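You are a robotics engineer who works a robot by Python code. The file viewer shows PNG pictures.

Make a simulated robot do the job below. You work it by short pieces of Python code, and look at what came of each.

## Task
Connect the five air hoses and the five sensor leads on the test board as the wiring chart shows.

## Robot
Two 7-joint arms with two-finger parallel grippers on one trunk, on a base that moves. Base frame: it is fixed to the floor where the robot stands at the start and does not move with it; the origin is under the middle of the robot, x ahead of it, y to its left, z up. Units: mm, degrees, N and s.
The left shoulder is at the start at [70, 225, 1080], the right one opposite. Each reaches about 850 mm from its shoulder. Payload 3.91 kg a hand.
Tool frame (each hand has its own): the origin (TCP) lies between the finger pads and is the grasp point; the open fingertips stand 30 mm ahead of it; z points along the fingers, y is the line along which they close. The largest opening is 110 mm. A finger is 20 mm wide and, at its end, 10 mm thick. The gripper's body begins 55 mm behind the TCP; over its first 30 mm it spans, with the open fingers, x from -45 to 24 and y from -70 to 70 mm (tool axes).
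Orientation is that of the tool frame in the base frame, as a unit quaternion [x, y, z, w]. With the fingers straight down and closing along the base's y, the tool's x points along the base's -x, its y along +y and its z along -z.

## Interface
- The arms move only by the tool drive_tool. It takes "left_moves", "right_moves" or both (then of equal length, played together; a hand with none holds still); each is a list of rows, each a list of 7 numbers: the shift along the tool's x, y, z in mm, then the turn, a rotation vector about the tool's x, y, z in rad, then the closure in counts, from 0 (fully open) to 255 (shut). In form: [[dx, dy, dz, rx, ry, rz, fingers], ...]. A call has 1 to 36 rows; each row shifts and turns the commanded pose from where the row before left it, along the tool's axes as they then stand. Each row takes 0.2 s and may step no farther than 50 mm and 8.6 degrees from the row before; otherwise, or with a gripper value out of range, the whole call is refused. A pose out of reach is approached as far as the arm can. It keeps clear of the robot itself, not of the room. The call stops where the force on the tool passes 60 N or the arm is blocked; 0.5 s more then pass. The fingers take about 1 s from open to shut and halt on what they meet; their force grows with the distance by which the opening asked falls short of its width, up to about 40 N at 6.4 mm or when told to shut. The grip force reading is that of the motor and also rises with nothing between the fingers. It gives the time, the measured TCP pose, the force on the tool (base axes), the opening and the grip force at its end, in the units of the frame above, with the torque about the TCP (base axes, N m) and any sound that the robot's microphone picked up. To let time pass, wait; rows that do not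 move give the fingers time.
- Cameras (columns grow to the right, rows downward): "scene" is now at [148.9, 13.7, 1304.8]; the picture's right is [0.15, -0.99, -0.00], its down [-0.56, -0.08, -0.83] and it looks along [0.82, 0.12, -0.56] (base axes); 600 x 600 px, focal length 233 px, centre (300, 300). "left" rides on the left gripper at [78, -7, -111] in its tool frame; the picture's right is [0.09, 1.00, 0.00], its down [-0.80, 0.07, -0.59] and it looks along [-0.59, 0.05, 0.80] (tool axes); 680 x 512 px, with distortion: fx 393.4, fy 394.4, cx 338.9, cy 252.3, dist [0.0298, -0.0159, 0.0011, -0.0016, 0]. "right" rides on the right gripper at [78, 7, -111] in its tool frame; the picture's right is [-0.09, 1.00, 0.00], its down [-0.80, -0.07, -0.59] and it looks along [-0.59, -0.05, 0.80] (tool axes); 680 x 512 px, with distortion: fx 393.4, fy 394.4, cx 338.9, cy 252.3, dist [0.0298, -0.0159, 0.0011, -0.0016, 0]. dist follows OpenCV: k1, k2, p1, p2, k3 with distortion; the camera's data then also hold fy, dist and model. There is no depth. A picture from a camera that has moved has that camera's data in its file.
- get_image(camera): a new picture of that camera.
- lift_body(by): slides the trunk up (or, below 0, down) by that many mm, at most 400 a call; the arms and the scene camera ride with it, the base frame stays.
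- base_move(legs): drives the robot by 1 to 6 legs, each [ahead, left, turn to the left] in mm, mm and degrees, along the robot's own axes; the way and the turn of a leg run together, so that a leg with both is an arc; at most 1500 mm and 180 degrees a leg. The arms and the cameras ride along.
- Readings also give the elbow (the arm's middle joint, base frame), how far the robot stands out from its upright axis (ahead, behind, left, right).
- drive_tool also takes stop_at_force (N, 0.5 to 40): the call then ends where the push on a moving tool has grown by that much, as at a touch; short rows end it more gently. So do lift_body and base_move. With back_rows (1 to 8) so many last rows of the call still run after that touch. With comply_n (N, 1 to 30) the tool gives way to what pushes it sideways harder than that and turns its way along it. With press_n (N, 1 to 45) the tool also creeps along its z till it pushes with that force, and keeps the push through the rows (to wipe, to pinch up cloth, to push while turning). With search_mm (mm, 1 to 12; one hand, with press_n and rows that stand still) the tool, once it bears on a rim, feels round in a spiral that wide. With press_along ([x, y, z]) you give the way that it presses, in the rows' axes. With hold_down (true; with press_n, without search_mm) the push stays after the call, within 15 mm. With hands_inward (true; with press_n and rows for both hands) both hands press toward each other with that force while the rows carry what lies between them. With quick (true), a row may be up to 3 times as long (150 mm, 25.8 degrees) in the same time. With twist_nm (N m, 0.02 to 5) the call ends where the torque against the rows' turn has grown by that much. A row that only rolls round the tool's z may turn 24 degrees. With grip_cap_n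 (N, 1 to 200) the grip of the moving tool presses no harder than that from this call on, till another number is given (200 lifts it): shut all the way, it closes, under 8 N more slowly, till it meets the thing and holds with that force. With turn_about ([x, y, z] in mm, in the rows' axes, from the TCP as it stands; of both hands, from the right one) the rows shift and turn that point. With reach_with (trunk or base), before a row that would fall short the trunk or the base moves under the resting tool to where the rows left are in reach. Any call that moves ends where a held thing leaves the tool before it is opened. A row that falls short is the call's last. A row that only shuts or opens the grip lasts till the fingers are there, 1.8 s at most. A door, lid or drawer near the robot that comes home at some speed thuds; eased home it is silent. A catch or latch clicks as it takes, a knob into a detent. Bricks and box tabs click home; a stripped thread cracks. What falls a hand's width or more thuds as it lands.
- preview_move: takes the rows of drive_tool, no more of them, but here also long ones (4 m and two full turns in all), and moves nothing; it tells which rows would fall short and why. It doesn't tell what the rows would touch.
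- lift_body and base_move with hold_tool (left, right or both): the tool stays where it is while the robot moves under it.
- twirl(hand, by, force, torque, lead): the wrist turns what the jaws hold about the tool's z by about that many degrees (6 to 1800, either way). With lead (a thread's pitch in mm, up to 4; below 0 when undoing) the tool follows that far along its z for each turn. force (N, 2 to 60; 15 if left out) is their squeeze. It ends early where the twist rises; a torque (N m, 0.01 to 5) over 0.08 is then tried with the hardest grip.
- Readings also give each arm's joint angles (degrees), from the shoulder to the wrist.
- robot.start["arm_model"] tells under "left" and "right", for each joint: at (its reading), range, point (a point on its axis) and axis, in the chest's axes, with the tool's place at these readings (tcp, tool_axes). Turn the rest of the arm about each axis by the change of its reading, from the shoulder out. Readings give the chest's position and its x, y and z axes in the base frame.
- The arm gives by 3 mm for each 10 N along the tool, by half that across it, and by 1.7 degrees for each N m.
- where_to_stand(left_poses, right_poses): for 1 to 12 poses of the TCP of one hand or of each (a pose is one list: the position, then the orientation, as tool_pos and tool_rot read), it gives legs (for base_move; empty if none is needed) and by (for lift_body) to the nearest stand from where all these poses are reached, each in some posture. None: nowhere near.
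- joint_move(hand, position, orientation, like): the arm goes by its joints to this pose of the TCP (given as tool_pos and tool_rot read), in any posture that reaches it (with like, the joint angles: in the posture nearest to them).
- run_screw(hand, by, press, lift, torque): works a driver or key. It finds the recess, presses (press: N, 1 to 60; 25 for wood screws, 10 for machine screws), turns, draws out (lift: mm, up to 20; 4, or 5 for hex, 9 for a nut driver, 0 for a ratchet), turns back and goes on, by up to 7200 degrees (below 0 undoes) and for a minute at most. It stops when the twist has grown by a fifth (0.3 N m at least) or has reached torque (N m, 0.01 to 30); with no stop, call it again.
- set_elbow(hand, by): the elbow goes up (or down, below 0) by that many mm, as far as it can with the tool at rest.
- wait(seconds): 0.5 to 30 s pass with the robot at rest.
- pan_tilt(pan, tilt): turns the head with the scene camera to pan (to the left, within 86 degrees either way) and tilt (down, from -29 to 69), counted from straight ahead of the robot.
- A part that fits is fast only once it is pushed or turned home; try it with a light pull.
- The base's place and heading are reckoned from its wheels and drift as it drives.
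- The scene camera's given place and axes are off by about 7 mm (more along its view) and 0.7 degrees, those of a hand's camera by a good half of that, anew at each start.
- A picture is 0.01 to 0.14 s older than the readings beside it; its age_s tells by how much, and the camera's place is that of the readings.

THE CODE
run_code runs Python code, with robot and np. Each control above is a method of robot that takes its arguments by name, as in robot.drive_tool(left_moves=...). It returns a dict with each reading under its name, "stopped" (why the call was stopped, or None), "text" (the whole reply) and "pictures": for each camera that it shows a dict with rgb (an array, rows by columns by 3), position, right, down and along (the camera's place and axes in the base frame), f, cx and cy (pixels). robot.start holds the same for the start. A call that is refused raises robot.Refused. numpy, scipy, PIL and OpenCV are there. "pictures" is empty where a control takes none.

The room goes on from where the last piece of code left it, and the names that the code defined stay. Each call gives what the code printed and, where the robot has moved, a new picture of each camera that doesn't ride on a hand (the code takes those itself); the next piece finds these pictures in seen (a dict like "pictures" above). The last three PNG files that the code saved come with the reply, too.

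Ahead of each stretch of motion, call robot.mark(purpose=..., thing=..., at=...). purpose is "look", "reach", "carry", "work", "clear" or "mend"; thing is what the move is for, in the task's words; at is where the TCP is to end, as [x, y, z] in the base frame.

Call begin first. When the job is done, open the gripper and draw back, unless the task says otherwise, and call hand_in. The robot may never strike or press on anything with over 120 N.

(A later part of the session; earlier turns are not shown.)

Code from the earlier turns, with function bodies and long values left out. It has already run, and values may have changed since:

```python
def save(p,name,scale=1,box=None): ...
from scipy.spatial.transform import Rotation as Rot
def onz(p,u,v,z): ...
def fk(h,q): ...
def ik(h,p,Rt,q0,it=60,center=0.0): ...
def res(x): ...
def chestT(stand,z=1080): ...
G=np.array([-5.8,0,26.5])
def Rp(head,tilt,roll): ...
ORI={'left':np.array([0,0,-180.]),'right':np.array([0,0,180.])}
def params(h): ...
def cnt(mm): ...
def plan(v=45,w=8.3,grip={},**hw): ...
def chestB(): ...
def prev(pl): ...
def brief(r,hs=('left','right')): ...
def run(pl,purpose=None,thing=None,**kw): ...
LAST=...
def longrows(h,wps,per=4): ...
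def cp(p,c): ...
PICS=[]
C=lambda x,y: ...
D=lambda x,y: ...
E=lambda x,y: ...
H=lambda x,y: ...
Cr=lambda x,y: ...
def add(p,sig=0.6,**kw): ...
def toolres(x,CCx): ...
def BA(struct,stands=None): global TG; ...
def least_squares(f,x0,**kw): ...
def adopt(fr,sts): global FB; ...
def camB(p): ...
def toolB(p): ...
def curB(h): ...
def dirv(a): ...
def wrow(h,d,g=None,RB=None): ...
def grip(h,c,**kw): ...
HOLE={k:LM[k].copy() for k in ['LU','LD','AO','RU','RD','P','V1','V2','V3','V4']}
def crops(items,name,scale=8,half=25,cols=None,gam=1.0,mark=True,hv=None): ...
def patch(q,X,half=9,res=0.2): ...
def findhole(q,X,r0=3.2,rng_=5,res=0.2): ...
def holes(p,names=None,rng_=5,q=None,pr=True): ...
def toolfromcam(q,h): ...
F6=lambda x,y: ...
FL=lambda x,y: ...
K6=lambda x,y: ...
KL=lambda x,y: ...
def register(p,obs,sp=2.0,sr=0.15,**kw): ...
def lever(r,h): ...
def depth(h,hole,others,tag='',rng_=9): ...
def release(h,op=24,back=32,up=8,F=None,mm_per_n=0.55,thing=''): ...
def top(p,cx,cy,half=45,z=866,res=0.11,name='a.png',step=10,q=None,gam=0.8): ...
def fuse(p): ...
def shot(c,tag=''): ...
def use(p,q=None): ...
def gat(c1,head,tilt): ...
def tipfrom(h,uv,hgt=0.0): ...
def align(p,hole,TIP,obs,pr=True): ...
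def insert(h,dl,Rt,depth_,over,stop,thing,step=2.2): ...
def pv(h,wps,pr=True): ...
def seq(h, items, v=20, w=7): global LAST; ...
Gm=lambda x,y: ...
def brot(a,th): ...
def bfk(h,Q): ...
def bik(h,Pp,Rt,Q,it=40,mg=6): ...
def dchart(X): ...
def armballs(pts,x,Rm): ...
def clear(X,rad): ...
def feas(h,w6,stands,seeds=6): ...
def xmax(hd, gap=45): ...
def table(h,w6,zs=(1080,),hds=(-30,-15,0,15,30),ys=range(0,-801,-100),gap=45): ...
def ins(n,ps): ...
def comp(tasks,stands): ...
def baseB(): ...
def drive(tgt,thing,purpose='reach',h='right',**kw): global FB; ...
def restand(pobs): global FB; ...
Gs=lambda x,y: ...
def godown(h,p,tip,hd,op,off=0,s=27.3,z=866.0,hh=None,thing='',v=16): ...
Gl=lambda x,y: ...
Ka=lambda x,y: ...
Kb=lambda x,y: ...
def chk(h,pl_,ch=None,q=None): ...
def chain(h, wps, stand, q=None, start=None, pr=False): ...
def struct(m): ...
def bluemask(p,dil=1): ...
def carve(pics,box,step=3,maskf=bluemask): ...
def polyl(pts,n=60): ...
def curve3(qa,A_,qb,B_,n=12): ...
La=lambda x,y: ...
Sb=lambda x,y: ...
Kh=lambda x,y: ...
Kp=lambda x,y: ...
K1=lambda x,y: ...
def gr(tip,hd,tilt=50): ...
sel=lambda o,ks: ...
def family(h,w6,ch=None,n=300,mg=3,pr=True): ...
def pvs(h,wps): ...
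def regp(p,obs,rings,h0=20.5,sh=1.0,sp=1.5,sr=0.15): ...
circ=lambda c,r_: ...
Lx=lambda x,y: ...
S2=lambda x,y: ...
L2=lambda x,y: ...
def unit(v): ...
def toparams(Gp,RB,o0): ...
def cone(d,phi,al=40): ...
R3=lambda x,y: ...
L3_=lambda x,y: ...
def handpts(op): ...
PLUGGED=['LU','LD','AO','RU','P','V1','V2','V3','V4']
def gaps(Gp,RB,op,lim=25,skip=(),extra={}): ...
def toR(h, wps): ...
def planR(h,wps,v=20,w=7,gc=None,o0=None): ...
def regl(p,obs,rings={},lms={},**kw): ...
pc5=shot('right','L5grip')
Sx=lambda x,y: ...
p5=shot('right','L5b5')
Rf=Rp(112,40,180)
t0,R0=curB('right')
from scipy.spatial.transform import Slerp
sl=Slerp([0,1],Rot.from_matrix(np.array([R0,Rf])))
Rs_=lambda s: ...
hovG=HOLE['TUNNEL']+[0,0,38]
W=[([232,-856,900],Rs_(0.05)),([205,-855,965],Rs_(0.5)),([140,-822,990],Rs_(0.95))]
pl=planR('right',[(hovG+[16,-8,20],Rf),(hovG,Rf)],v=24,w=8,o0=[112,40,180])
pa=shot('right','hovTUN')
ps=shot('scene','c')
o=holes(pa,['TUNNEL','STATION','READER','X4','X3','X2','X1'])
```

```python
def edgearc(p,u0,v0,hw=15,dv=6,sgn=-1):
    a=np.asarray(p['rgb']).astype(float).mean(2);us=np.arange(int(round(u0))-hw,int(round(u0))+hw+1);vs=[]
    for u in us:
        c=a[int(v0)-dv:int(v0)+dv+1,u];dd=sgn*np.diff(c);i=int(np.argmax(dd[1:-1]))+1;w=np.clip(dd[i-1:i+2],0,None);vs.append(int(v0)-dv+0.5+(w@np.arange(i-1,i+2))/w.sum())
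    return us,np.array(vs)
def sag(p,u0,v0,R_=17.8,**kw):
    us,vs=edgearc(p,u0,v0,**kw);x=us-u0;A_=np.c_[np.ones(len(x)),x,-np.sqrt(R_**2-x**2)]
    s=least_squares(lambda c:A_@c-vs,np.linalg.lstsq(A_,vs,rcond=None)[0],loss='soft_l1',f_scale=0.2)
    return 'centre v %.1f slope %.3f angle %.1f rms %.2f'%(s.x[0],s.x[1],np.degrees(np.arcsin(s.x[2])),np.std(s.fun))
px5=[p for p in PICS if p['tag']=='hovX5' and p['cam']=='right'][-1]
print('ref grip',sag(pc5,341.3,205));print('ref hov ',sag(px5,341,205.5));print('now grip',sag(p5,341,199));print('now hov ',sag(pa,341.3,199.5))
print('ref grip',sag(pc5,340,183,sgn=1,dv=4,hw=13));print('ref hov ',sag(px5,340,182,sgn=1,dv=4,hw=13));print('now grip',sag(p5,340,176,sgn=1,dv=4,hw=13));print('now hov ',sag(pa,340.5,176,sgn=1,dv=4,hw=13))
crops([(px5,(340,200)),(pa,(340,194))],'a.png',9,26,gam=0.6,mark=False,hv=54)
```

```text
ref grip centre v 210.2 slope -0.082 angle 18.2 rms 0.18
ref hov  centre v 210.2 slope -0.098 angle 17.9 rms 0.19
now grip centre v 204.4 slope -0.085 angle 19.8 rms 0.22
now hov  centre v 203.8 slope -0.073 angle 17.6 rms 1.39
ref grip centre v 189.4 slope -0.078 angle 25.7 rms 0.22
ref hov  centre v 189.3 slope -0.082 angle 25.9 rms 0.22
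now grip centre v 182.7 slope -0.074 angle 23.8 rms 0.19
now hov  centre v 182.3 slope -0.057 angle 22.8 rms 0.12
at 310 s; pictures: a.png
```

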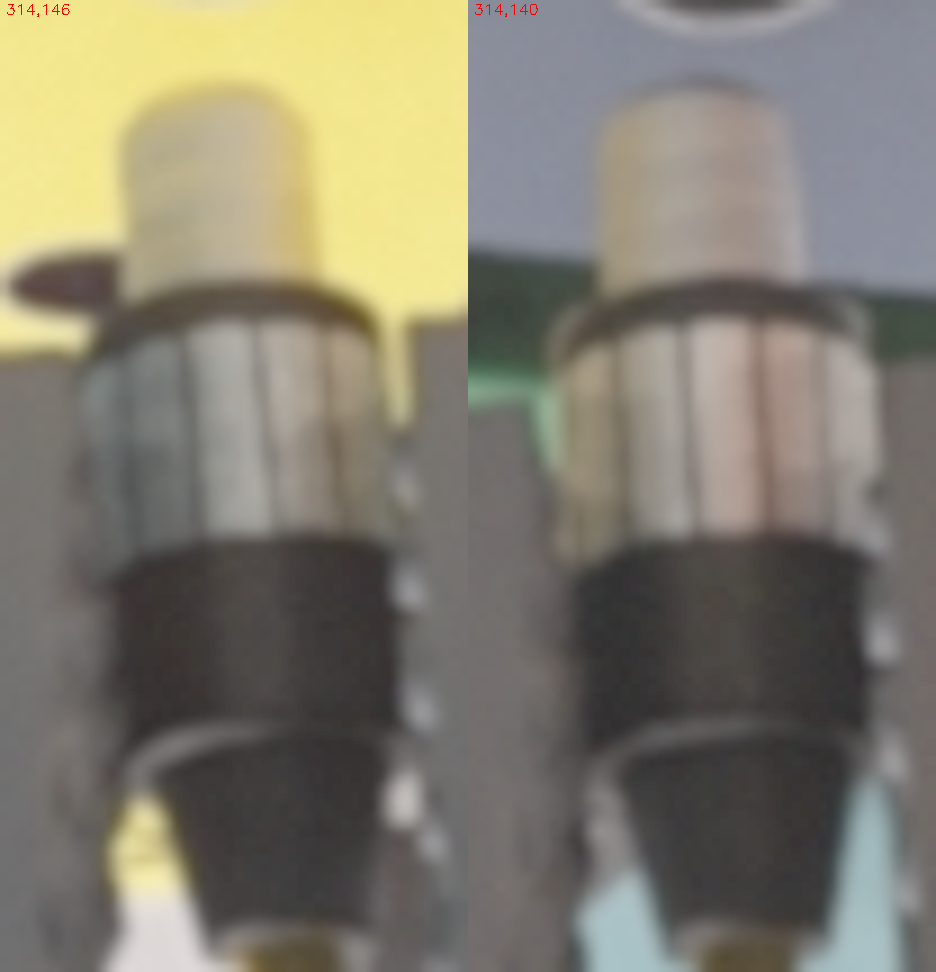

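```python
TIP,s_=tipfrom('right',(339.0,147.8),0.4);print(TIP,s_)
dl,t,Rt=align(pa,'TUNNEL',TIP,o)
r=insert('right',dl,Rt,12,10.5,22,'sensor lead TUNNEL to X5',step=2.6)
pa=shot('right','inTUN');crops([(pa,(340,185))],'c.png',6,35,gam=0.7,mark=False,hv=70)
```

```text
[14.33  0.16 49.87] 30.847787780074583
reg shift [ 1.4  -0.58 -0.03] [-0.01 -0.07 -0.11] res [ 0.   0.1 -0.2 -0.2 -0.1 -0.   0.1  0.   0.2  0. ]
delta [-2.25  0.51 -5.98] axis [ 0. -0. -1.]
t 313.1 stopped stopped in row 12 (right hand): the force on the tool changed by as much as was asked; the commanded pose now lies on the row's line, as far along as the tool got right joints allow a turn about the tool's z of: [190.0, -220.0] heard: snap stopped in row 12 (right hand): the force on the tool changed by as much as was asked; the commanded pose now lies on the row's line, as far along as the tool got
  right G [  55.6 -766.4  921.2  112.3   40.4  180. ] F [ 1.2 -0.3  2.8] w 12.6 gf 40.3 q [  55  108 -105   97  -47   44   -9] elb [ -80. -911. 1368.]
at 313 s; pictures: scene, c.png
```

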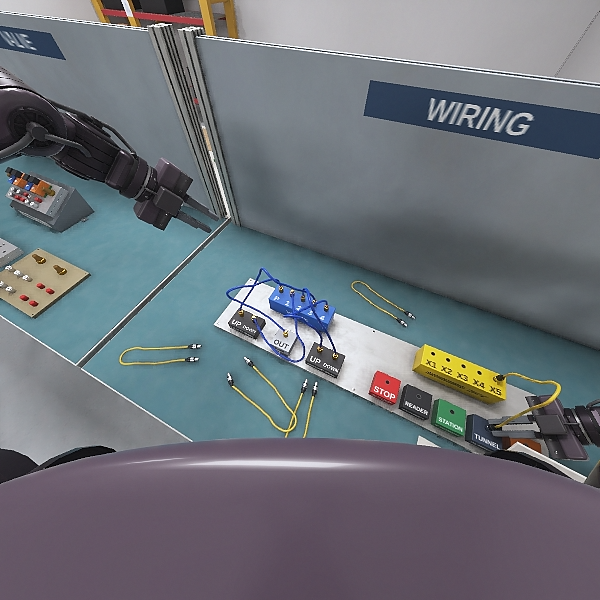

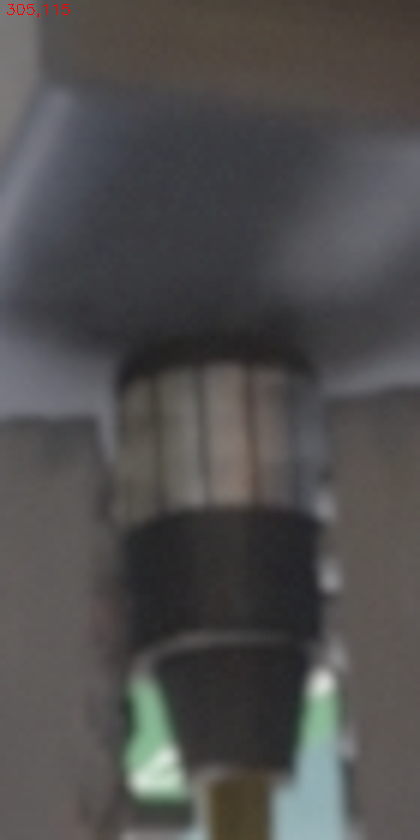

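```python
PLUGGED.append('TUNNEL')
r=release('right',op=24,back=40,up=16,thing='sensor lead TUNNEL to X5')
ps=shot('scene','relTUN');save(ps,'a.png',4,box=(380,280,600,480))
tasks=[('L4 a','left',gr((272,-557),-106)),('L4 b','left',gr((306,-571),-106)),('X1 -100','left',ins('X1',-100)),('STAT -108','left',ins('STATION',-108)),('READ -80','left',ins('READER',-80)),('X4 -135','left',ins('X4',-135)),('X3 -150','left',ins('X3',-150)),('X2 -160','left',ins('X2',-160)),('STOP -60','left',ins('STOP',-60)),
('L3 b','left',gr((-20,-335),3)),('L3 a','left',gr((-15,-361),10)),('L2 a','left',gr((-43,-143),73)),('L2 b','left',gr((-98,-127),52)),('L2 b','right',gr((-98,-127),52)),('L1 a','left',gr((-73,-9),-58)),('L1 b','left',gr((-108,-29),-58)),('DOOR','right',ins('DOOR',110)),('j','right',[220,-620,885,100,15,100])]
stands=[(-305,y,hd,1332) for y in (-450,-500,-550,-600) for hd in (-22,-12,0,10)]
comp(tasks,stands)
```

```text
t 315.4 stopped None right joints allow a turn about the tool's z of: [200.0, -220.0]
  right G [  70.7 -801.5  937.   112.    40.   179.8] F [ 0.   0.  -0.7] w 24.4 gf 0.2 q [  52  108 -100   91  -53   49  -15] elb [ -74. -906. 1371.]
                  -450  -450  -450  -450  -500  -500  -500  -500  -550  -550  -550  -550  -600  -600  -600  -600
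                   -22   -12     0    10   -22   -12     0    10   -22   -12     0    10   -22   -12     0    10
                  1332  1332  1332  1332  1332  1332  1332  1332  1332  1332  1332  1332  1332  1332  1332  1332
l L4 a              29    29     .     .    29    29     .     .    29    29    29     .    29    29    29     .
l L4 b              29    29     .     .    29    29     .     .    29    29     .     .    29    29     .     .
l X1 -100          122   122   122   122   122   122   122   122   122   122   122   122   122   122   122   122
l STAT -108         23    23    23     .    23    23    23    23    23    23    23    23    23    23    23    23
l READ -80          44    44    44    44    44    44    44    44    44    44    44    44    44    44    44    44
l X4 -135          122     .     .     .   122   122     .     .   122   122     .     .   122   122   122     .
l X3 -150          109     .     .     .   109   109     .     .   109   109     .     .   109   109     .     .
l X2 -160           98     .     .     .    98     .     .     .    98    98     .     .    98    98     .     .
l STOP -60          92    92    92    92     .    92    92    92     .    92    92    92     .    92    92    92
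l L3 b              29     .    29    29    29     .    29    29    29     .    29    29     .    29    29    29
l L3 a               .     .    29    29     .     .    29    29    29     .    29    29    29    29    29    29
l L2 a               .     .     .     .     .    29    29    29    29    29    29    29    29    29    29    29
l L2 b               .     .     .    29    29    29    29    29    29    29    29    29    29    29     .    29
r L2 b               .    29     .    29     .     .     .     .     .     .     .     .     .     .     .     .
l L1 a               .     .    29    29     .    29    29    29    29    29    29    29     .     .    29    29
l L1 b               .    29    29    29    29    29    29    29    28     .    29    29     .    29    29    29
r DOOR              15    21    25    25    12    16    25    25    13    20    25    25    15    22    25    25
r j                 57    89    95    95     .    95    95    95     .    94    95    95     .    53    95    95
at 315 s; pictures: scene, a.png
```

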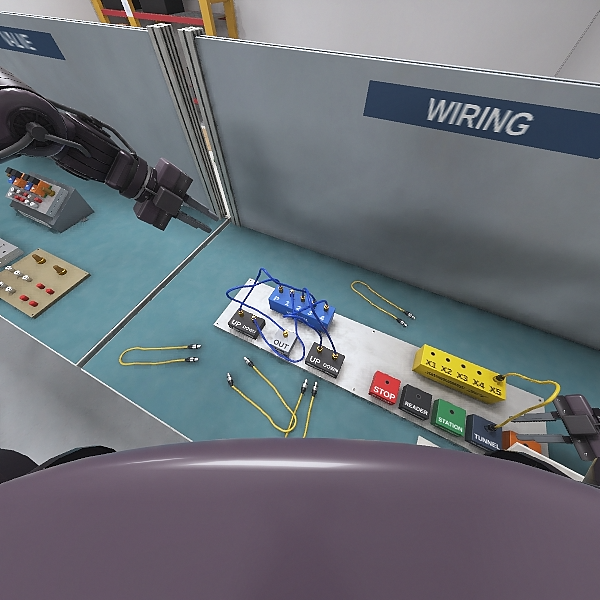

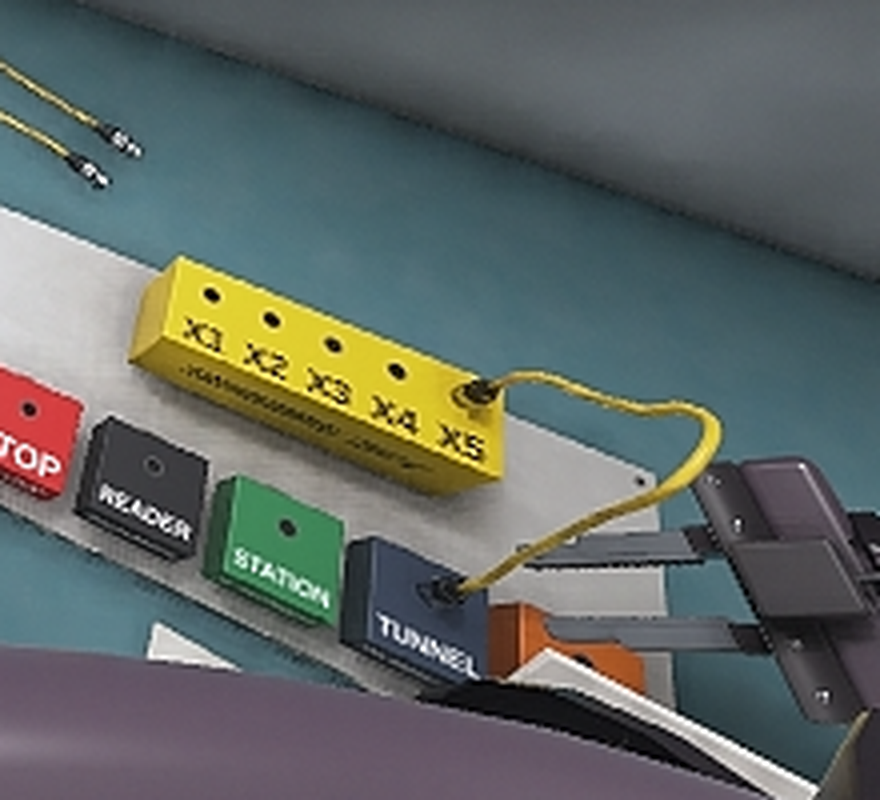

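```python
def simhold(h,q,t,RB,st0,st1,z=1332,n=12):
    for s in np.linspace(0,1,n):
        st=np.array(st0)+(np.array(st1)-st0)*s;Rc,tc=chestT(st,z);q,e,pts=ik(h,Rc.T@(t-tc),Rc.T@RB,q,it=17,center=0.01);P_=pts@Rc.T+tc
        X,rad=armballs(P_[None],t[None],RB[None])
        if round(s*(n-1))%3==0 or s==1: print('  ',st.round(0),q.round(0),'e%.0f'%e,'elb',P_[3].round(0),'wr',P_[5].round(0),'clear %.0f'%clear(X,rad)[0])
    return q
ORI['right']=params('right')[3:]
for park in ([200,-860,1170,90,25,100],[170,-850,1190,70,25,80]):
    wps=[[105,-860,990,110,38,172],[160,-875,1090,98,30,135],park]
    lg=pv('right',wps,pr=False);print(lg[-1][0].round(0),max(l[1] for l in lg))
    RB=Rp(*park[3:]);simhold('right',lg[-1][0],np.array(park[:3])-RB@G,RB,baseB(),[-305,-540,-17])
p0=[p for p in PICS if p['tag']=='s_h5'][-1];q0=camB(p0);print(onz(q0,*H(655,362),860),onz(q0,*H(873,650),860))
```

```text
every row is in reach
[ 15. 132. -51.  89. -50.  65. -61.] 0.0024704113599205916
   [-309. -445.   26.] [ 14. 131. -50.  87. -50.  65. -61.] e0 elb [ -80. -847. 1515.] wr [ 206. -952. 1366.] clear 120
   [-308. -471.   14.] [ -5. 128. -20.  89. -50.  61. -52.] e0 elb [ -97. -899. 1508.] wr [ 206. -952. 1366.] clear 143
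   [-307. -497.    2.] [-28. 134.   7.  86. -44.  61. -42.] e0 elb [-107. -930. 1507.] wr [ 206. -952. 1366.] clear 143
   [-306. -523.   -9.] [-49. 144.  36.  77. -54.  59. -45.] e0 elb [-108. -954. 1483.] wr [ 206. -952. 1366.] clear 143
   [-305. -540.  -17.] [-61. 144.  64.  76. -74.  45. -53.] e39 elb [-142. -996. 1450.] wr [ 163. -954. 1385.] clear 143
every row is in reach
[ 36. 139. -58. 102. -52.  56. -60.] 0.0025856556947532533
   [-309. -445.   26.] [ 35. 137. -58. 101. -52.  55. -60.] e0 elb [-160. -862. 1509.] wr [ 144. -937. 1387.] clear 120
   [-308. -471.   14.] [ 21. 126. -32. 103. -55.  50. -52.] e0 elb [-172. -926. 1494.] wr [ 144. -937. 1387.] clear 144
   [-307. -497.    2.] [ -9. 124.   3. 101. -50.  48. -42.] e0 elb [-174. -964. 1497.] wr [ 144. -937. 1387.] clear 172
   [-306. -523.   -9.] [-32. 136.  26.  96. -40.  50. -33.] e0 elb [-176. -975. 1511.] wr [ 144. -937. 1387.] clear 172
   [-305. -540.  -17.] [-47. 143.  46.  89. -49.  48. -36.] e0 elb [-174. -992. 1491.] wr [ 144. -937. 1387.] clear 172
[  432.83 -1172.91   860.  ] [ -273.31 -1172.15   860.  ]
at 315 s; pictures: scene
```

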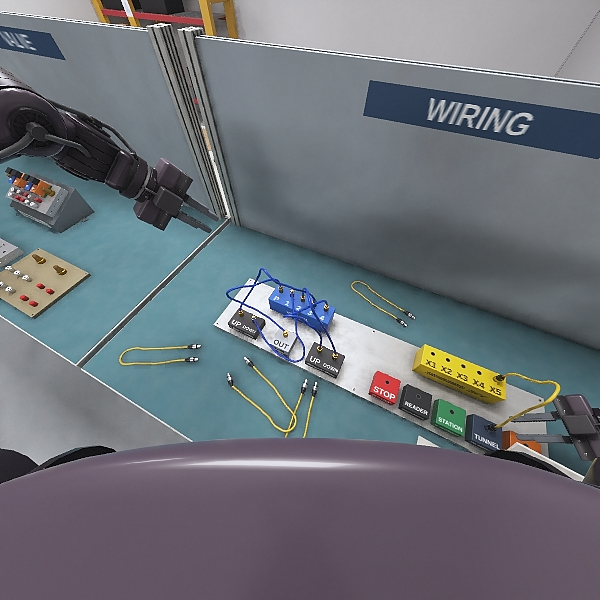

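```python
for park in ([150,-880,1000,105,40,170],[200,-860,1010,100,35,130],[230,-850,1020,95,30,100],[230,-850,1050,85,40,90]):
    wps=[[100,-850,965,110,40,176],park]
    lg=pv('right',wps,pr=False);print(park,lg[-1][0].round(0),round(max(l[1] for l in lg)))
    RB=Rp(*park[3:]);simhold('right',lg[-1][0],np.array(park[:3])-RB@G,RB,baseB(),[-305,-540,-17],n=19)
```

```text
every row is in reach
[150, -880, 1000, 105, 40, 170] [  5. 105. -58.  68. -56.  71. -26.] 0
   [-309. -445.   26.] [  1. 104. -55.  66. -55.  72. -26.] e0 elb [ -14. -880. 1390.] wr [  188. -1018.  1162.] clear 120
   [-308. -461.   19.] [-25. 107. -25.  72. -48.  69. -15.] e0 elb [ -34. -912. 1397.] wr [  188. -1018.  1162.] clear 121
   [-308. -477.   11.] [-45. 113.  -4.  75. -39.  68.  -4.] e0 elb [ -48. -935. 1402.] wr [  188. -1018.  1162.] clear 121
   [-307. -493.    4.] [-57. 122.  10.  75. -32.  67.   5.] e0 elb [ -59. -953. 1403.] wr [  188. -1018.  1162.] clear 114
   [-306. -508.   -3.] [-64. 133.  14.  74. -17.  68.  19.] e0 elb [ -67. -962. 1407.] wr [  188. -1018.  1162.] clear 105
   [-306. -524.  -10.] [-65. 146.   9.  75.   8.  66.  40.] e11 elb [ -77. -961. 1421.] wr [  177. -1013.  1172.] clear 98
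   [-305. -540.  -17.] [-65. 146.  24.  81. -12.  58.  28.] e40 elb [-129. -998. 1424.] wr [  140. -1014.  1187.] clear 85
every row is in reach
[200, -860, 1010, 100, 35, 130] [  3. 107. -50.  72. -48.  65. -49.] 0
   [-309. -445.   26.] [ -1. 106. -47.  70. -48.  65. -49.] e0 elb [ -12. -876. 1403.] wr [ 226. -985. 1185.] clear 120
   [-308. -461.   19.] [-28. 109. -16.  73. -43.  63. -41.] e0 elb [ -26. -904. 1405.] wr [ 226. -985. 1185.] clear 134
   [-308. -477.   11.] [-47. 117.   3.  75. -35.  63. -31.] e0 elb [ -35. -924. 1410.] wr [ 226. -985. 1185.] clear 140
   [-307. -493.    4.] [-59. 126.  15.  74. -28.  63. -23.] e0 elb [ -42. -939. 1410.] wr [ 226. -985. 1185.] clear 138
   [-306. -508.   -3.] [-65. 138.  18.  72. -15.  64. -10.] e0 elb [ -48. -943. 1412.] wr [ 226. -985. 1185.] clear 133
   [-306. -524.  -10.] [-65. 145.  21.  75. -10.  59.  -4.] e20 elb [ -77. -961. 1422.] wr [ 202. -982. 1197.] clear 123
   [-305. -540.  -17.] [-65. 145.  32.  82. -18.  49.  -8.] e57 elb [-131. -999. 1425.] wr [ 155. -985. 1210.] clear 106
every row is in reach
[230, -850, 1020, 95, 30, 100] [  2. 110. -46.  76. -44.  58. -67.] 0
   [-309. -445.   26.] [ -1. 109. -43.  74. -44.  59. -67.] e0 elb [ -13. -873. 1416.] wr [ 245. -958. 1207.] clear 105
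   [-308. -461.   19.] [-27. 111. -13.  76. -42.  57. -61.] e0 elb [ -23. -900. 1415.] wr [ 245. -958. 1207.] clear 105
   [-308. -477.   11.] [-46. 119.   5.  76. -35.  57. -52.] e0 elb [ -29. -917. 1420.] wr [ 245. -958. 1207.] clear 105
   [-307. -493.    4.] [-58. 129.  16.  74. -29.  58. -45.] e0 elb [ -35. -928. 1420.] wr [ 245. -958. 1207.] clear 105
   [-306. -508.   -3.] [-63. 141.  19.  71. -16.  59. -33.] e0 elb [ -39. -930. 1423.] wr [ 245. -958. 1207.] clear 105
   [-306. -524.  -10.] [-63. 141.  31.  79. -24.  49. -36.] e36 elb [ -91. -973. 1425.] wr [ 199. -960. 1219.] clear 105
   [-305. -540.  -17.] [-63. 141.  38.  87. -24.  39. -36.] e78 elb [ -147. -1010.  1427.] wr [ 146. -967. 1231.] clear 105
every row is in reach
[230, -850, 1050, 85, 40, 90] [ 21. 110. -62.  76. -38.  66. -66.] 0
   [-309. -445.   26.] [ 19. 109. -61.  74. -38.  66. -66.] e0 elb [ -43. -888. 1414.] wr [ 224. -989. 1216.] clear 120
   [-308. -461.   19.] [ -7. 107. -28.  76. -41.  62. -64.] e0 elb [ -56. -920. 1406.] wr [ 224. -989. 1216.] clear 120
   [-308. -477.   11.] [-35. 112.   0.  77. -32.  61. -54.] e0 elb [ -64. -942. 1411.] wr [ 224. -989. 1216.] clear 120
   [-307. -493.    4.] [-52. 121.  16.  77. -23.  61. -45.] e0 elb [ -70. -957. 1414.] wr [ 224. -989. 1216.] clear 120
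   [-306. -508.   -3.] [-62. 131.  25.  74. -17.  61. -38.] e0 elb [ -75. -966. 1412.] wr [ 224. -989. 1216.] clear 120
   [-306. -524.  -10.] [-65. 145.  20.  71.   7.  60. -18.] e4 elb [ -77. -960. 1422.] wr [ 219. -987. 1219.] clear 120
   [-305. -540.  -17.] [-65. 145.  34.  79. -10.  51. -28.] e40 elb [-129. -998. 1425.] wr [ 174. -986. 1232.] clear 119
at 315 s; pictures: scene
```

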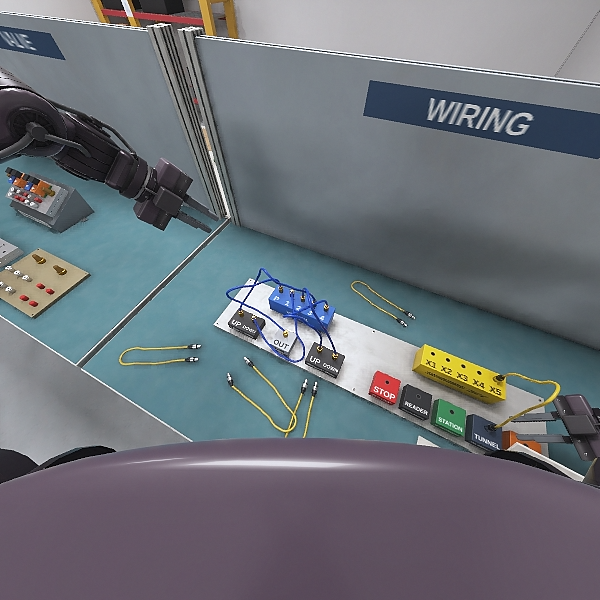

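```python
ST=[-305,-540,-17]
Qf=family('right',[150,-880,1230,70,35,60],ch=chestT(ST,1332),n=200)
def jpath(h,q0,q1,ch=None,n=11):
    Rc,tc=ch or chestB()
    for s in np.linspace(0,1,n):
        x,Rm,pts,_=fk(h,np.array(q0)+(np.array(q1)-q0)*s);t=Rc@x+tc;RB=Rc@Rm;P_=pts@Rc.T+tc;X,rad=armballs(P_[None],t[None],RB[None])
        print('  ',round(s,1),'G',(t+RB@G).round(0),'cam',(t+RB@[80,0,-120]).round(0),'wr',P_[5].round(0),'elb',P_[3].round(0),'clear %.0f'%clear(X,rad)[0])
mid=[135,-865,1010,108,38,170];lg=pv('right',[[100,-845,965,110,40,176],mid],pr=False);qm=lg[-1][0];print(qm.round(0))
qp=np.array([105,55,-95,100,-65,25,-40.])
jpath('right',qm,qp);jpath('right',qp,qp,ch=chestT(ST,1332),n=1)
```

```text
[ 142.   44. -144.   91.  -37.   57.  -54.] elb [ -223. -1010.  1499.] clear 167
   [ 135.   48. -131.   89.  -53.   53.  -63.] elb [ -216. -1024.  1473.] clear 167
   [ 126.   50. -117.   86.  -65.   49.  -70.] elb [ -207. -1034.  1446.] clear 167
   [ 116.   51. -102.   84.  -76.   43.  -75.] elb [ -196. -1040.  1419.] clear 167
   [-45. 132.  48.  89. -52.  54. -62.] elb [ -217. -1023.  1474.] clear 167
   [-38. 136.  36.  91. -38.  57. -54.] elb [ -223. -1010.  1499.] clear 167
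   [-33. 141.  24.  93. -21.  59. -44.] elb [-225. -992. 1523.] clear 167
every row is in reach
[ 15. 109. -65.  77. -56.  65. -26.]
   0.0 G [ 135. -865. 1010.] cam [  198. -1010.  1073.] wr [ 179. -996. 1177.] elb [ -34. -888. 1410.] clear 111
   0.1 G [ 146. -814.  986.] cam [ 216. -959. 1040.] wr [ 191. -956. 1143.] elb [ -32. -894. 1381.] clear 116
   0.2 G [ 162. -756.  972.] cam [ 241. -899. 1019.] wr [ 211. -906. 1121.] elb [ -24. -895. 1354.] clear 101
   0.3 G [ 179. -695.  970.] cam [ 270. -832. 1013.] wr [ 234. -850. 1111.] elb [ -11. -889. 1331.] clear 85
   0.4 G [ 196. -633.  977.] cam [ 298. -761. 1022.] wr [ 256. -788. 1115.] elb [   8. -878. 1313.] clear 73
   0.5 G [ 210. -572.  995.] cam [ 323. -688. 1045.] wr [ 276. -725. 1133.] elb [  30. -863. 1303.] clear 72
   0.6 G [ 220. -515. 1021.] cam [ 341. -617. 1082.] wr [ 289. -663. 1163.] elb [  53. -844. 1301.] clear 76
   0.7 G [ 227. -463. 1052.] cam [ 351. -550. 1129.] wr [ 295. -604. 1202.] elb [  75. -822. 1308.] clear 76
   0.8 G [ 230. -417. 1088.] cam [ 350. -489. 1184.] wr [ 291. -550. 1248.] elb [  95. -799. 1323.] clear 77
   0.9 G [ 229. -379. 1125.] cam [ 339. -434. 1242.] wr [ 277. -501. 1297.] elb [ 110. -776. 1347.] clear 88
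   1.0 G [ 226. -347. 1164.] cam [ 317. -388. 1301.] wr [ 254. -460. 1346.] elb [ 119. -753. 1377.] clear 107
   0.0 G [ 153. -825. 1167.] cam [ 192. -917. 1304.] wr [  97. -928. 1349.] elb [ -202. -1052.  1380.] clear 130
at 315 s; pictures: scene
```

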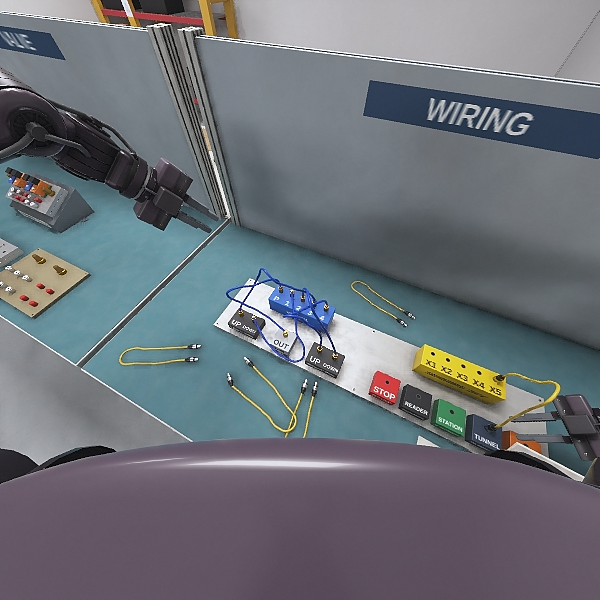

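```python
park=[235,-390,1215,105,35,70]
wps=[[110,-845,955,110,40,177],[225,-832,962,105,42,160],[275,-720,975,100,44,125],[280,-560,1060,100,40,95],park]
lg=pv('right',wps);jpath('right',lg[-1][0],lg[-1][0],ch=chestT(ST,1332),n=1)
```

```text
every row is in reach
  right 0 [ 52. 107. -99.  91. -53.  49. -15.] e0 elb [ -71. -909. 1371.] wr [ 125. -935. 1099.]
  right 5 [ 38.  95. -78.  65. -73.  57. -35.] e0 elb [ -17. -892. 1337.] wr [ 194. -980. 1119.]
  right 10 [  85.   72. -135.   39.  -76.   76.  -55.] e0 elb [  68. -830. 1308.] wr [ 279. -965. 1120.]
  right 15 [  85.   79. -115.   56.  -68.   59.  -55.] e0 elb [  47. -850. 1315.] wr [ 304. -891. 1125.]
  right 20 [  86.   83. -104.   76.  -63.   45.  -55.] e0 elb [  32. -862. 1321.] wr [ 310. -793. 1162.]
  right 25 [ 91.  80. -97.  89. -65.  36. -54.] e0 elb [  46. -852. 1329.] wr [ 310. -692. 1229.]
  right 30 [ 98.  72. -92.  95. -69.  31. -53.] e0 elb [  75. -823. 1344.] wr [ 299. -598. 1303.]
  right 35 [108.  60. -91.  97. -74.  33. -52.] e0 elb [ 104. -779. 1380.] wr [ 275. -515. 1385.]
  right 36 [109.  59. -91.  97. -74.  33. -52.] e0 elb [ 106. -774. 1386.] wr [ 272. -507. 1393.]
   0.0 G [ 130. -863. 1218.] cam [ 174. -953. 1355.] wr [  78. -974. 1397.] elb [ -225. -1058.  1388.] clear 141
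at 315 s; pictures: scene
```

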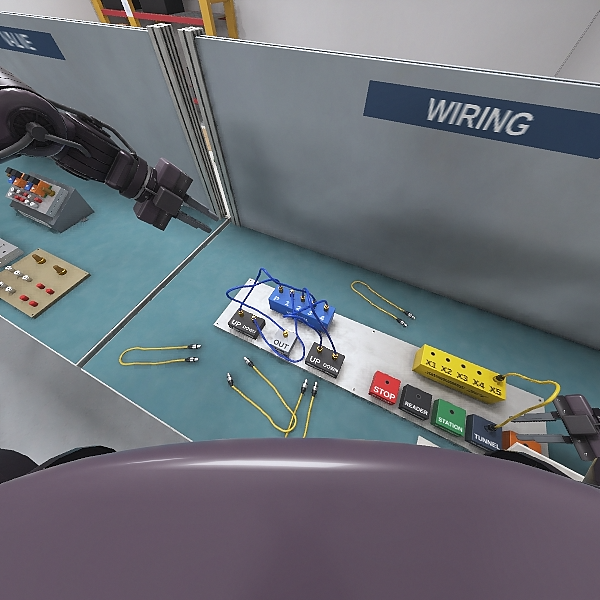

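```python
pl=plan(v=45,right=wps);prev(pl);lg=chk('right',pl['right'])
print([gaps(t+Rm@G,Rm,24,lim=20) for t,Rm in zip(pl['right']['ts'],pl['right']['Rs'].as_matrix())])
r=run(pl,'clear','sensor lead TUNNEL to X5')
q_=np.array(LAST['right_joint angles']);jpath('right',q_,q_,ch=chestT(ST,1332),n=1)
pr_=shot('right','park');save(pr_,'b.png',1.5)
```

```text
19 rows; every row is in reach
right min clear 44 at row 0 of 20 ik err 0 margin 4 end q [110.  59. -93.  97. -74.  33. -52.] elb [ 105. -774. 1388.]
['', '', '', '', '', '', '', '', '', '', '', '', '', '', '', '', '', '', '', '']
t 321.6 stopped None right joints allow a turn about the tool's z of: [220.0, -130.0]
  right G [ 235.1 -392.1 1214.5  105.5   34.9   70.9] F [ 0.5  0.7 -0.1] w 24.4 gf 0.0 q [114  60 -98  98 -71  35 -50] elb [  98. -780. 1399.]
   0.0 G [ 125. -864. 1218.] cam [ 169. -954. 1356.] wr [  73. -975. 1397.] elb [ -234. -1058.  1400.] clear 137
at 322 s; pictures: scene, b.png
```

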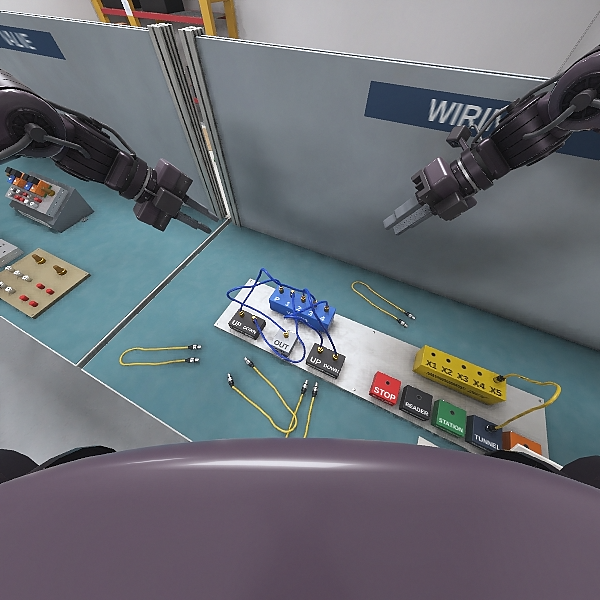

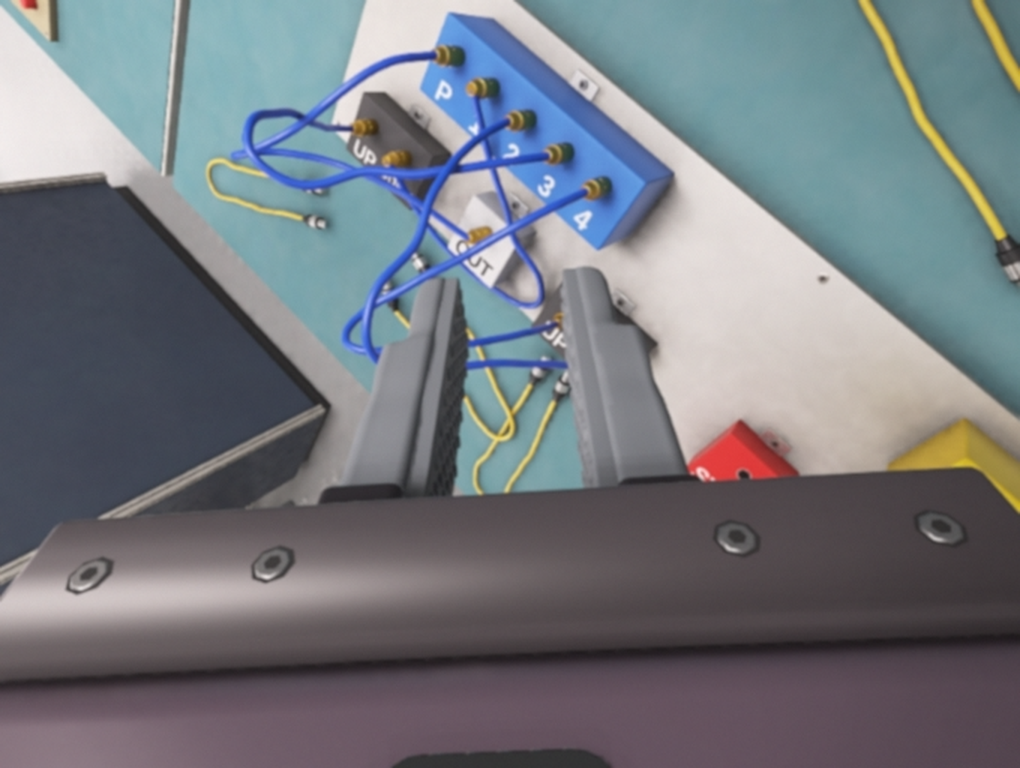

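```python
r=drive(ST,'sensor lead STATION to X1',h='left')
ORI['left']=ORI['left']+[-43,0,0];ORI['right']=ORI['right']+[-43,0,0]
ps=shot('scene','S2');pr_=shot('right','S2');pl_=shot('left','S2')
save(pl_,'a.png',1.5);save(pr_,'b.png',1.5)
FREE=['X1','X2','X3','X4','STOP','READER','STATION','DOOR']
o1=holes(pr_,FREE,rng_=10);o2=holes(pl_,FREE,rng_=10);o3=holes(ps,FREE,rng_=10)
```

```text
from [-308.85 -445.5    25.67] leg [ -3.4 -96.7 -42.7]
t 324.5 stopped None
  left G [ 275.  -515.8 1193.3  -82.9   37.8 -106.3] F [-0.3 -0.1  0.8] w 19.7 gf 0.0 q [ 117   63 -107  100  -58   29   -1] elb [  34. -139. 1395.]
  right G [ 134.3 -867.5 1213.6   63.    35.    70.7] F [-1.4 -0.5  0.2] w 24.4 gf 0.1 q [114  60 -98  98 -71  35 -50] elb [ -229. -1058.  1399.]
base [-303.51 -543.46  -16.83]
X1 [-0.7  3.2] 0.47 0.64 | X2 [-0.5  3.1] 0.56 0.65 | X3 [-0.4  3.1] 0.52 0.66 | X4 [0.4 3.4] 0.31 0.61 | STOP [0.6 4.1] 0.16 0.50 | READER [-0.6  2.2] 0.28 0.62 | STATION [-0.1  2. ] 0.42 0.65 | DOOR [0.7 2.1] 0.63 0.69 | 
X1 [-0.2  1.2] 0.68 0.70 | X2 [0.  1.1] 0.88 0.68 | X3 [0. 1.] 0.60 0.67 | X4 [0.4 0.9] 0.56 0.66 | STOP [-0.2  0.6] 0.89 0.74 | READER [-0.1  0.6] 0.36 0.68 | STATION [0.6 0.7] 0.47 0.66 | DOOR [1.7 0.1] 0.30 0.55 | 
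X1 [0.7 3. ] 1.25 0.62 | X2 [0.8 3.5] 1.09 0.60 | X3 [0.6 2.7] 1.16 0.61 | X4 [0.6 2.6] 1.22 0.62 | STOP [-9.3  1. ] 0.05 0.27 | READER [0.6 2.2] 0.35 0.66 | STATION [0.6 2.5] 0.66 0.66 | DOOR [0.7 2.1] 0.76 0.61 |
at 324 s; pictures: scene, a.png, b.png
```

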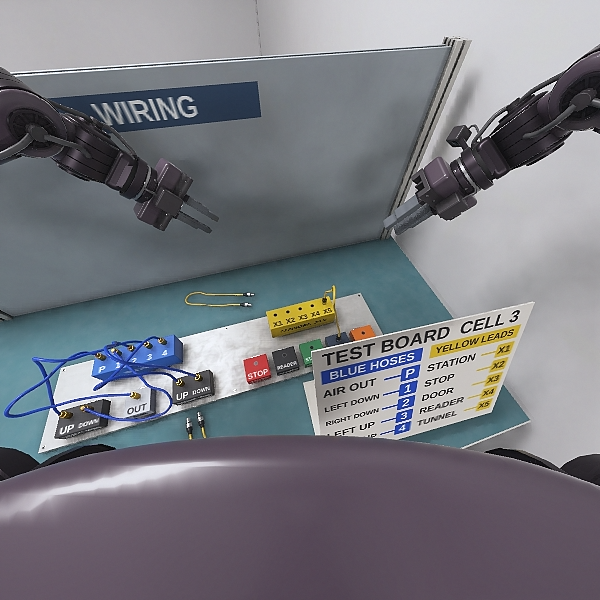

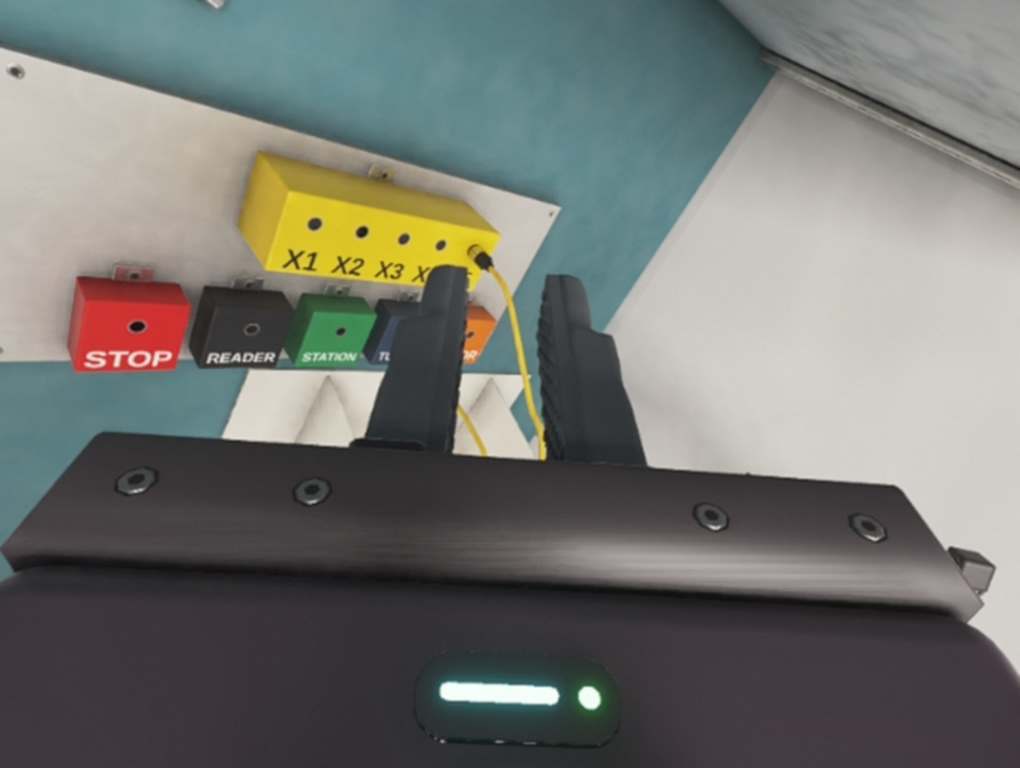

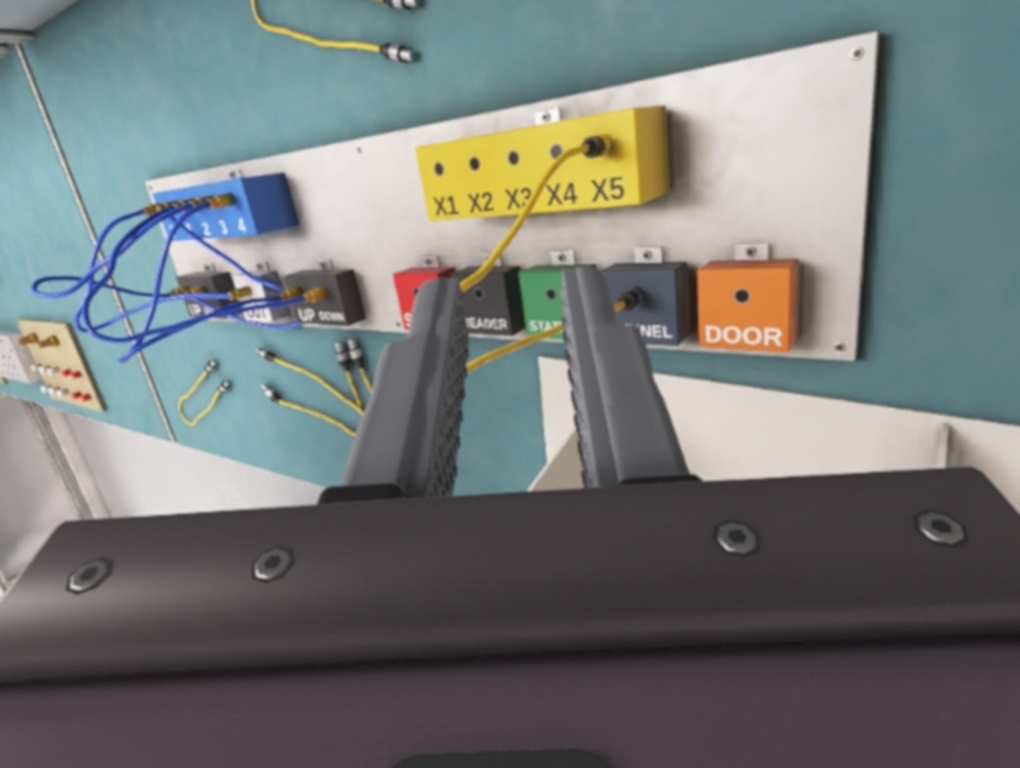

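```python
restand([(pr_,sel(o1,['X1','X2','X3','READER','STATION','DOOR'])),(pl_,sel(o2,['X1','X2','X3','X4','STOP','READER','STATION'])),(ps,sel(o3,['X1','X2','X3','X4','READER','STATION','DOOR']))])
p5p=[p for p in PICS if p['tag']=='L5pre'][-1];top(p5p,290,-545,half=50,z=866.5)
g4=gr((272,-557),-106);pre=[g4[0],g4[1],915,-106,50,0];print(params('left'))
hov=[*(HOLE['X1']+[0,0,36]),-100,40,-180]
lg=pv('left',[[280,-510,1030,-100,46,-40],pre,g4,[277,-533,915,-106,50,-3],[240,-560,985,-104,46,-70],[195,-595,995,-101,41,-160],hov])
```

```text
stand shift [-3.47  1.11  0.28] cost 2.0 [ 0.3 -0.1 -0.1 -0.  -0.  -0.1 -0.3  0.1 -0.3  0.   0.   0.   0.4  0.2  0.3  0.  -0.   0.1]
base [-302.73 -543.08  -17.11]
[ 275.95 -518.31 1193.26  -83.23   37.79 -106.34]
every row is in reach
  left 0 [ 116.   63. -106.  100.  -58.   29.   -1.] e0 elb [  43. -141. 1394.] wr [ 266. -385. 1363.]
  left 5 [ 106.   63. -110.   95.  -48.   34.  -49.] e0 elb [  52. -144. 1368.] wr [ 292. -367. 1275.]
  left 10 [  94.   56. -116.   84.  -35.   41. -100.] e0 elb [  75. -170. 1335.] wr [ 313. -361. 1165.]
  left 15 [  74.   41. -120.   61.  -16.   49. -136.] e0 elb [ 102. -239. 1258.] wr [ 324. -375. 1012.]
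  left 20 [  82.   52. -106.   81.  -37.   38.  -99.] e0 elb [  85. -189. 1298.] wr [ 301. -397. 1120.]
  left 25 [ 75.  54. -93.  88. -46.  28. -53.] e0 elb [  76. -178. 1283.] wr [ 274. -418. 1141.]
  left 30 [ 69.  55. -84.  94. -51.  19.  -5.] e0 elb [  70. -174. 1267.] wr [ 249. -436. 1151.]
  left 35 [ 61.  53. -78. 101. -51.   8.  44.] e0 elb [  64. -177. 1243.] wr [ 203. -466. 1137.]
  left 36 [ 60.  53. -77. 102. -51.   6.  48.] e0 elb [  63. -179. 1237.] wr [ 196. -471. 1130.]
at 324 s; pictures: scene, a.png
```

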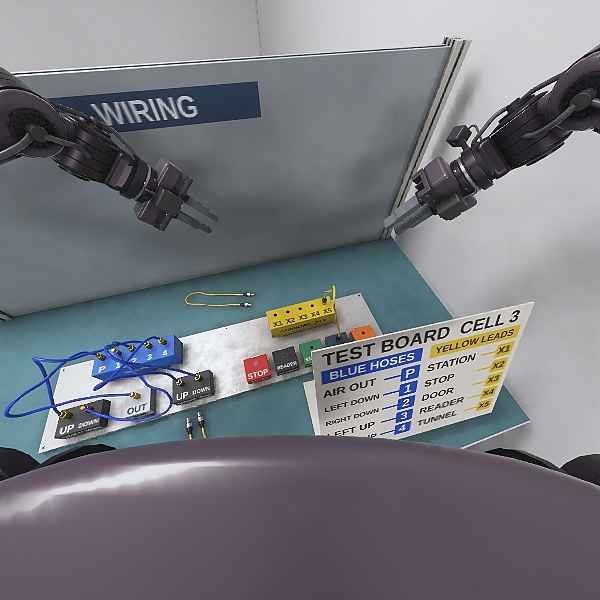

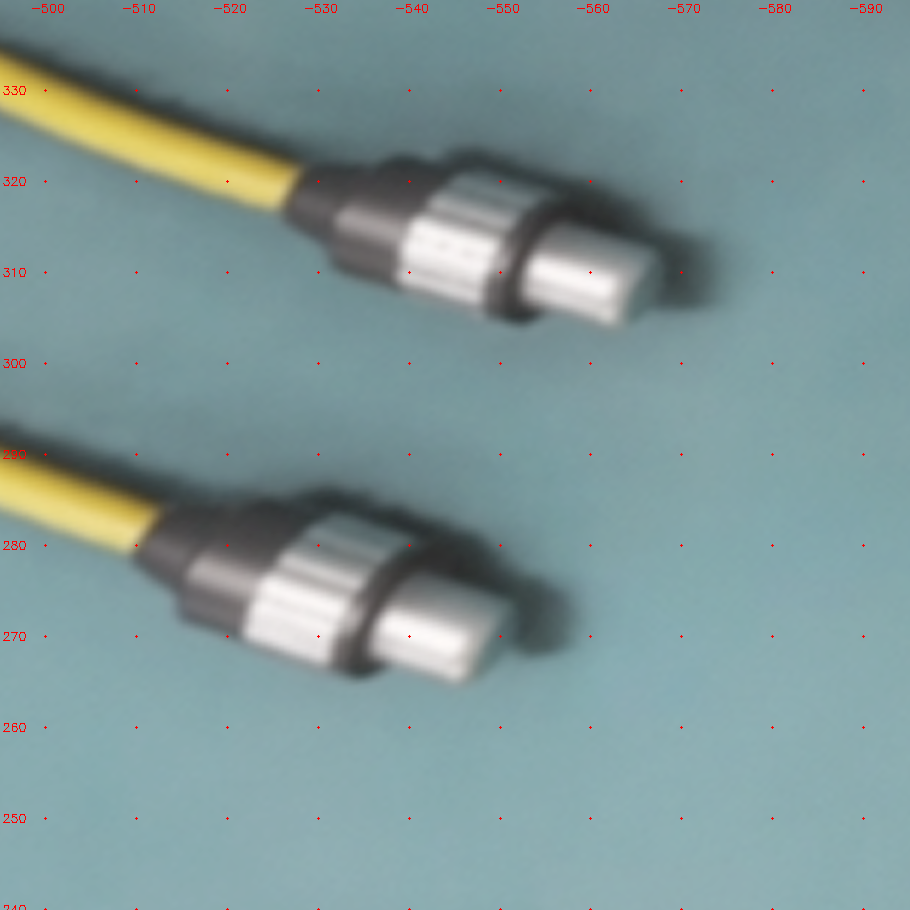

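```python
g4=gr((269.3,-549),-107);pre=[g4[0],g4[1],915,-107,50,0]
pl=plan(v=40,grip={'left':cnt(24)},left=[[278,-515,1030,-100,46,-40],pre]);lg=chk('left',pl['left'])
r=run(pl,'reach','sensor lead STATION to X1')
pa=shot('left','L4pre');save(pa,'b.png',1.5);top(pa,280,-535,half=45,z=866.5)
o=holes(pa,['X1','X2','X3','X4']);q=register(pa,o) if o else None
```

```text
left min clear 64 at row 5 of 18 ik err 0 margin 26 end q [  81.   46. -120.   69.  -22.   49. -137.] elb [  99. -216. 1288.]
t 328.8 stopped None left joints allow a turn about the tool's z of: [60.0, -350.0]
  left G [ 278.7 -523.1  914.5 -106.7   50.1   -0.2] F [-0.7 -0.3  0.1] w 23.5 gf 0.1 q [  85   45 -127   70  -14   49 -131] elb [ 100. -219. 1299.]
at 329 s; pictures: scene, b.png, a.png
```

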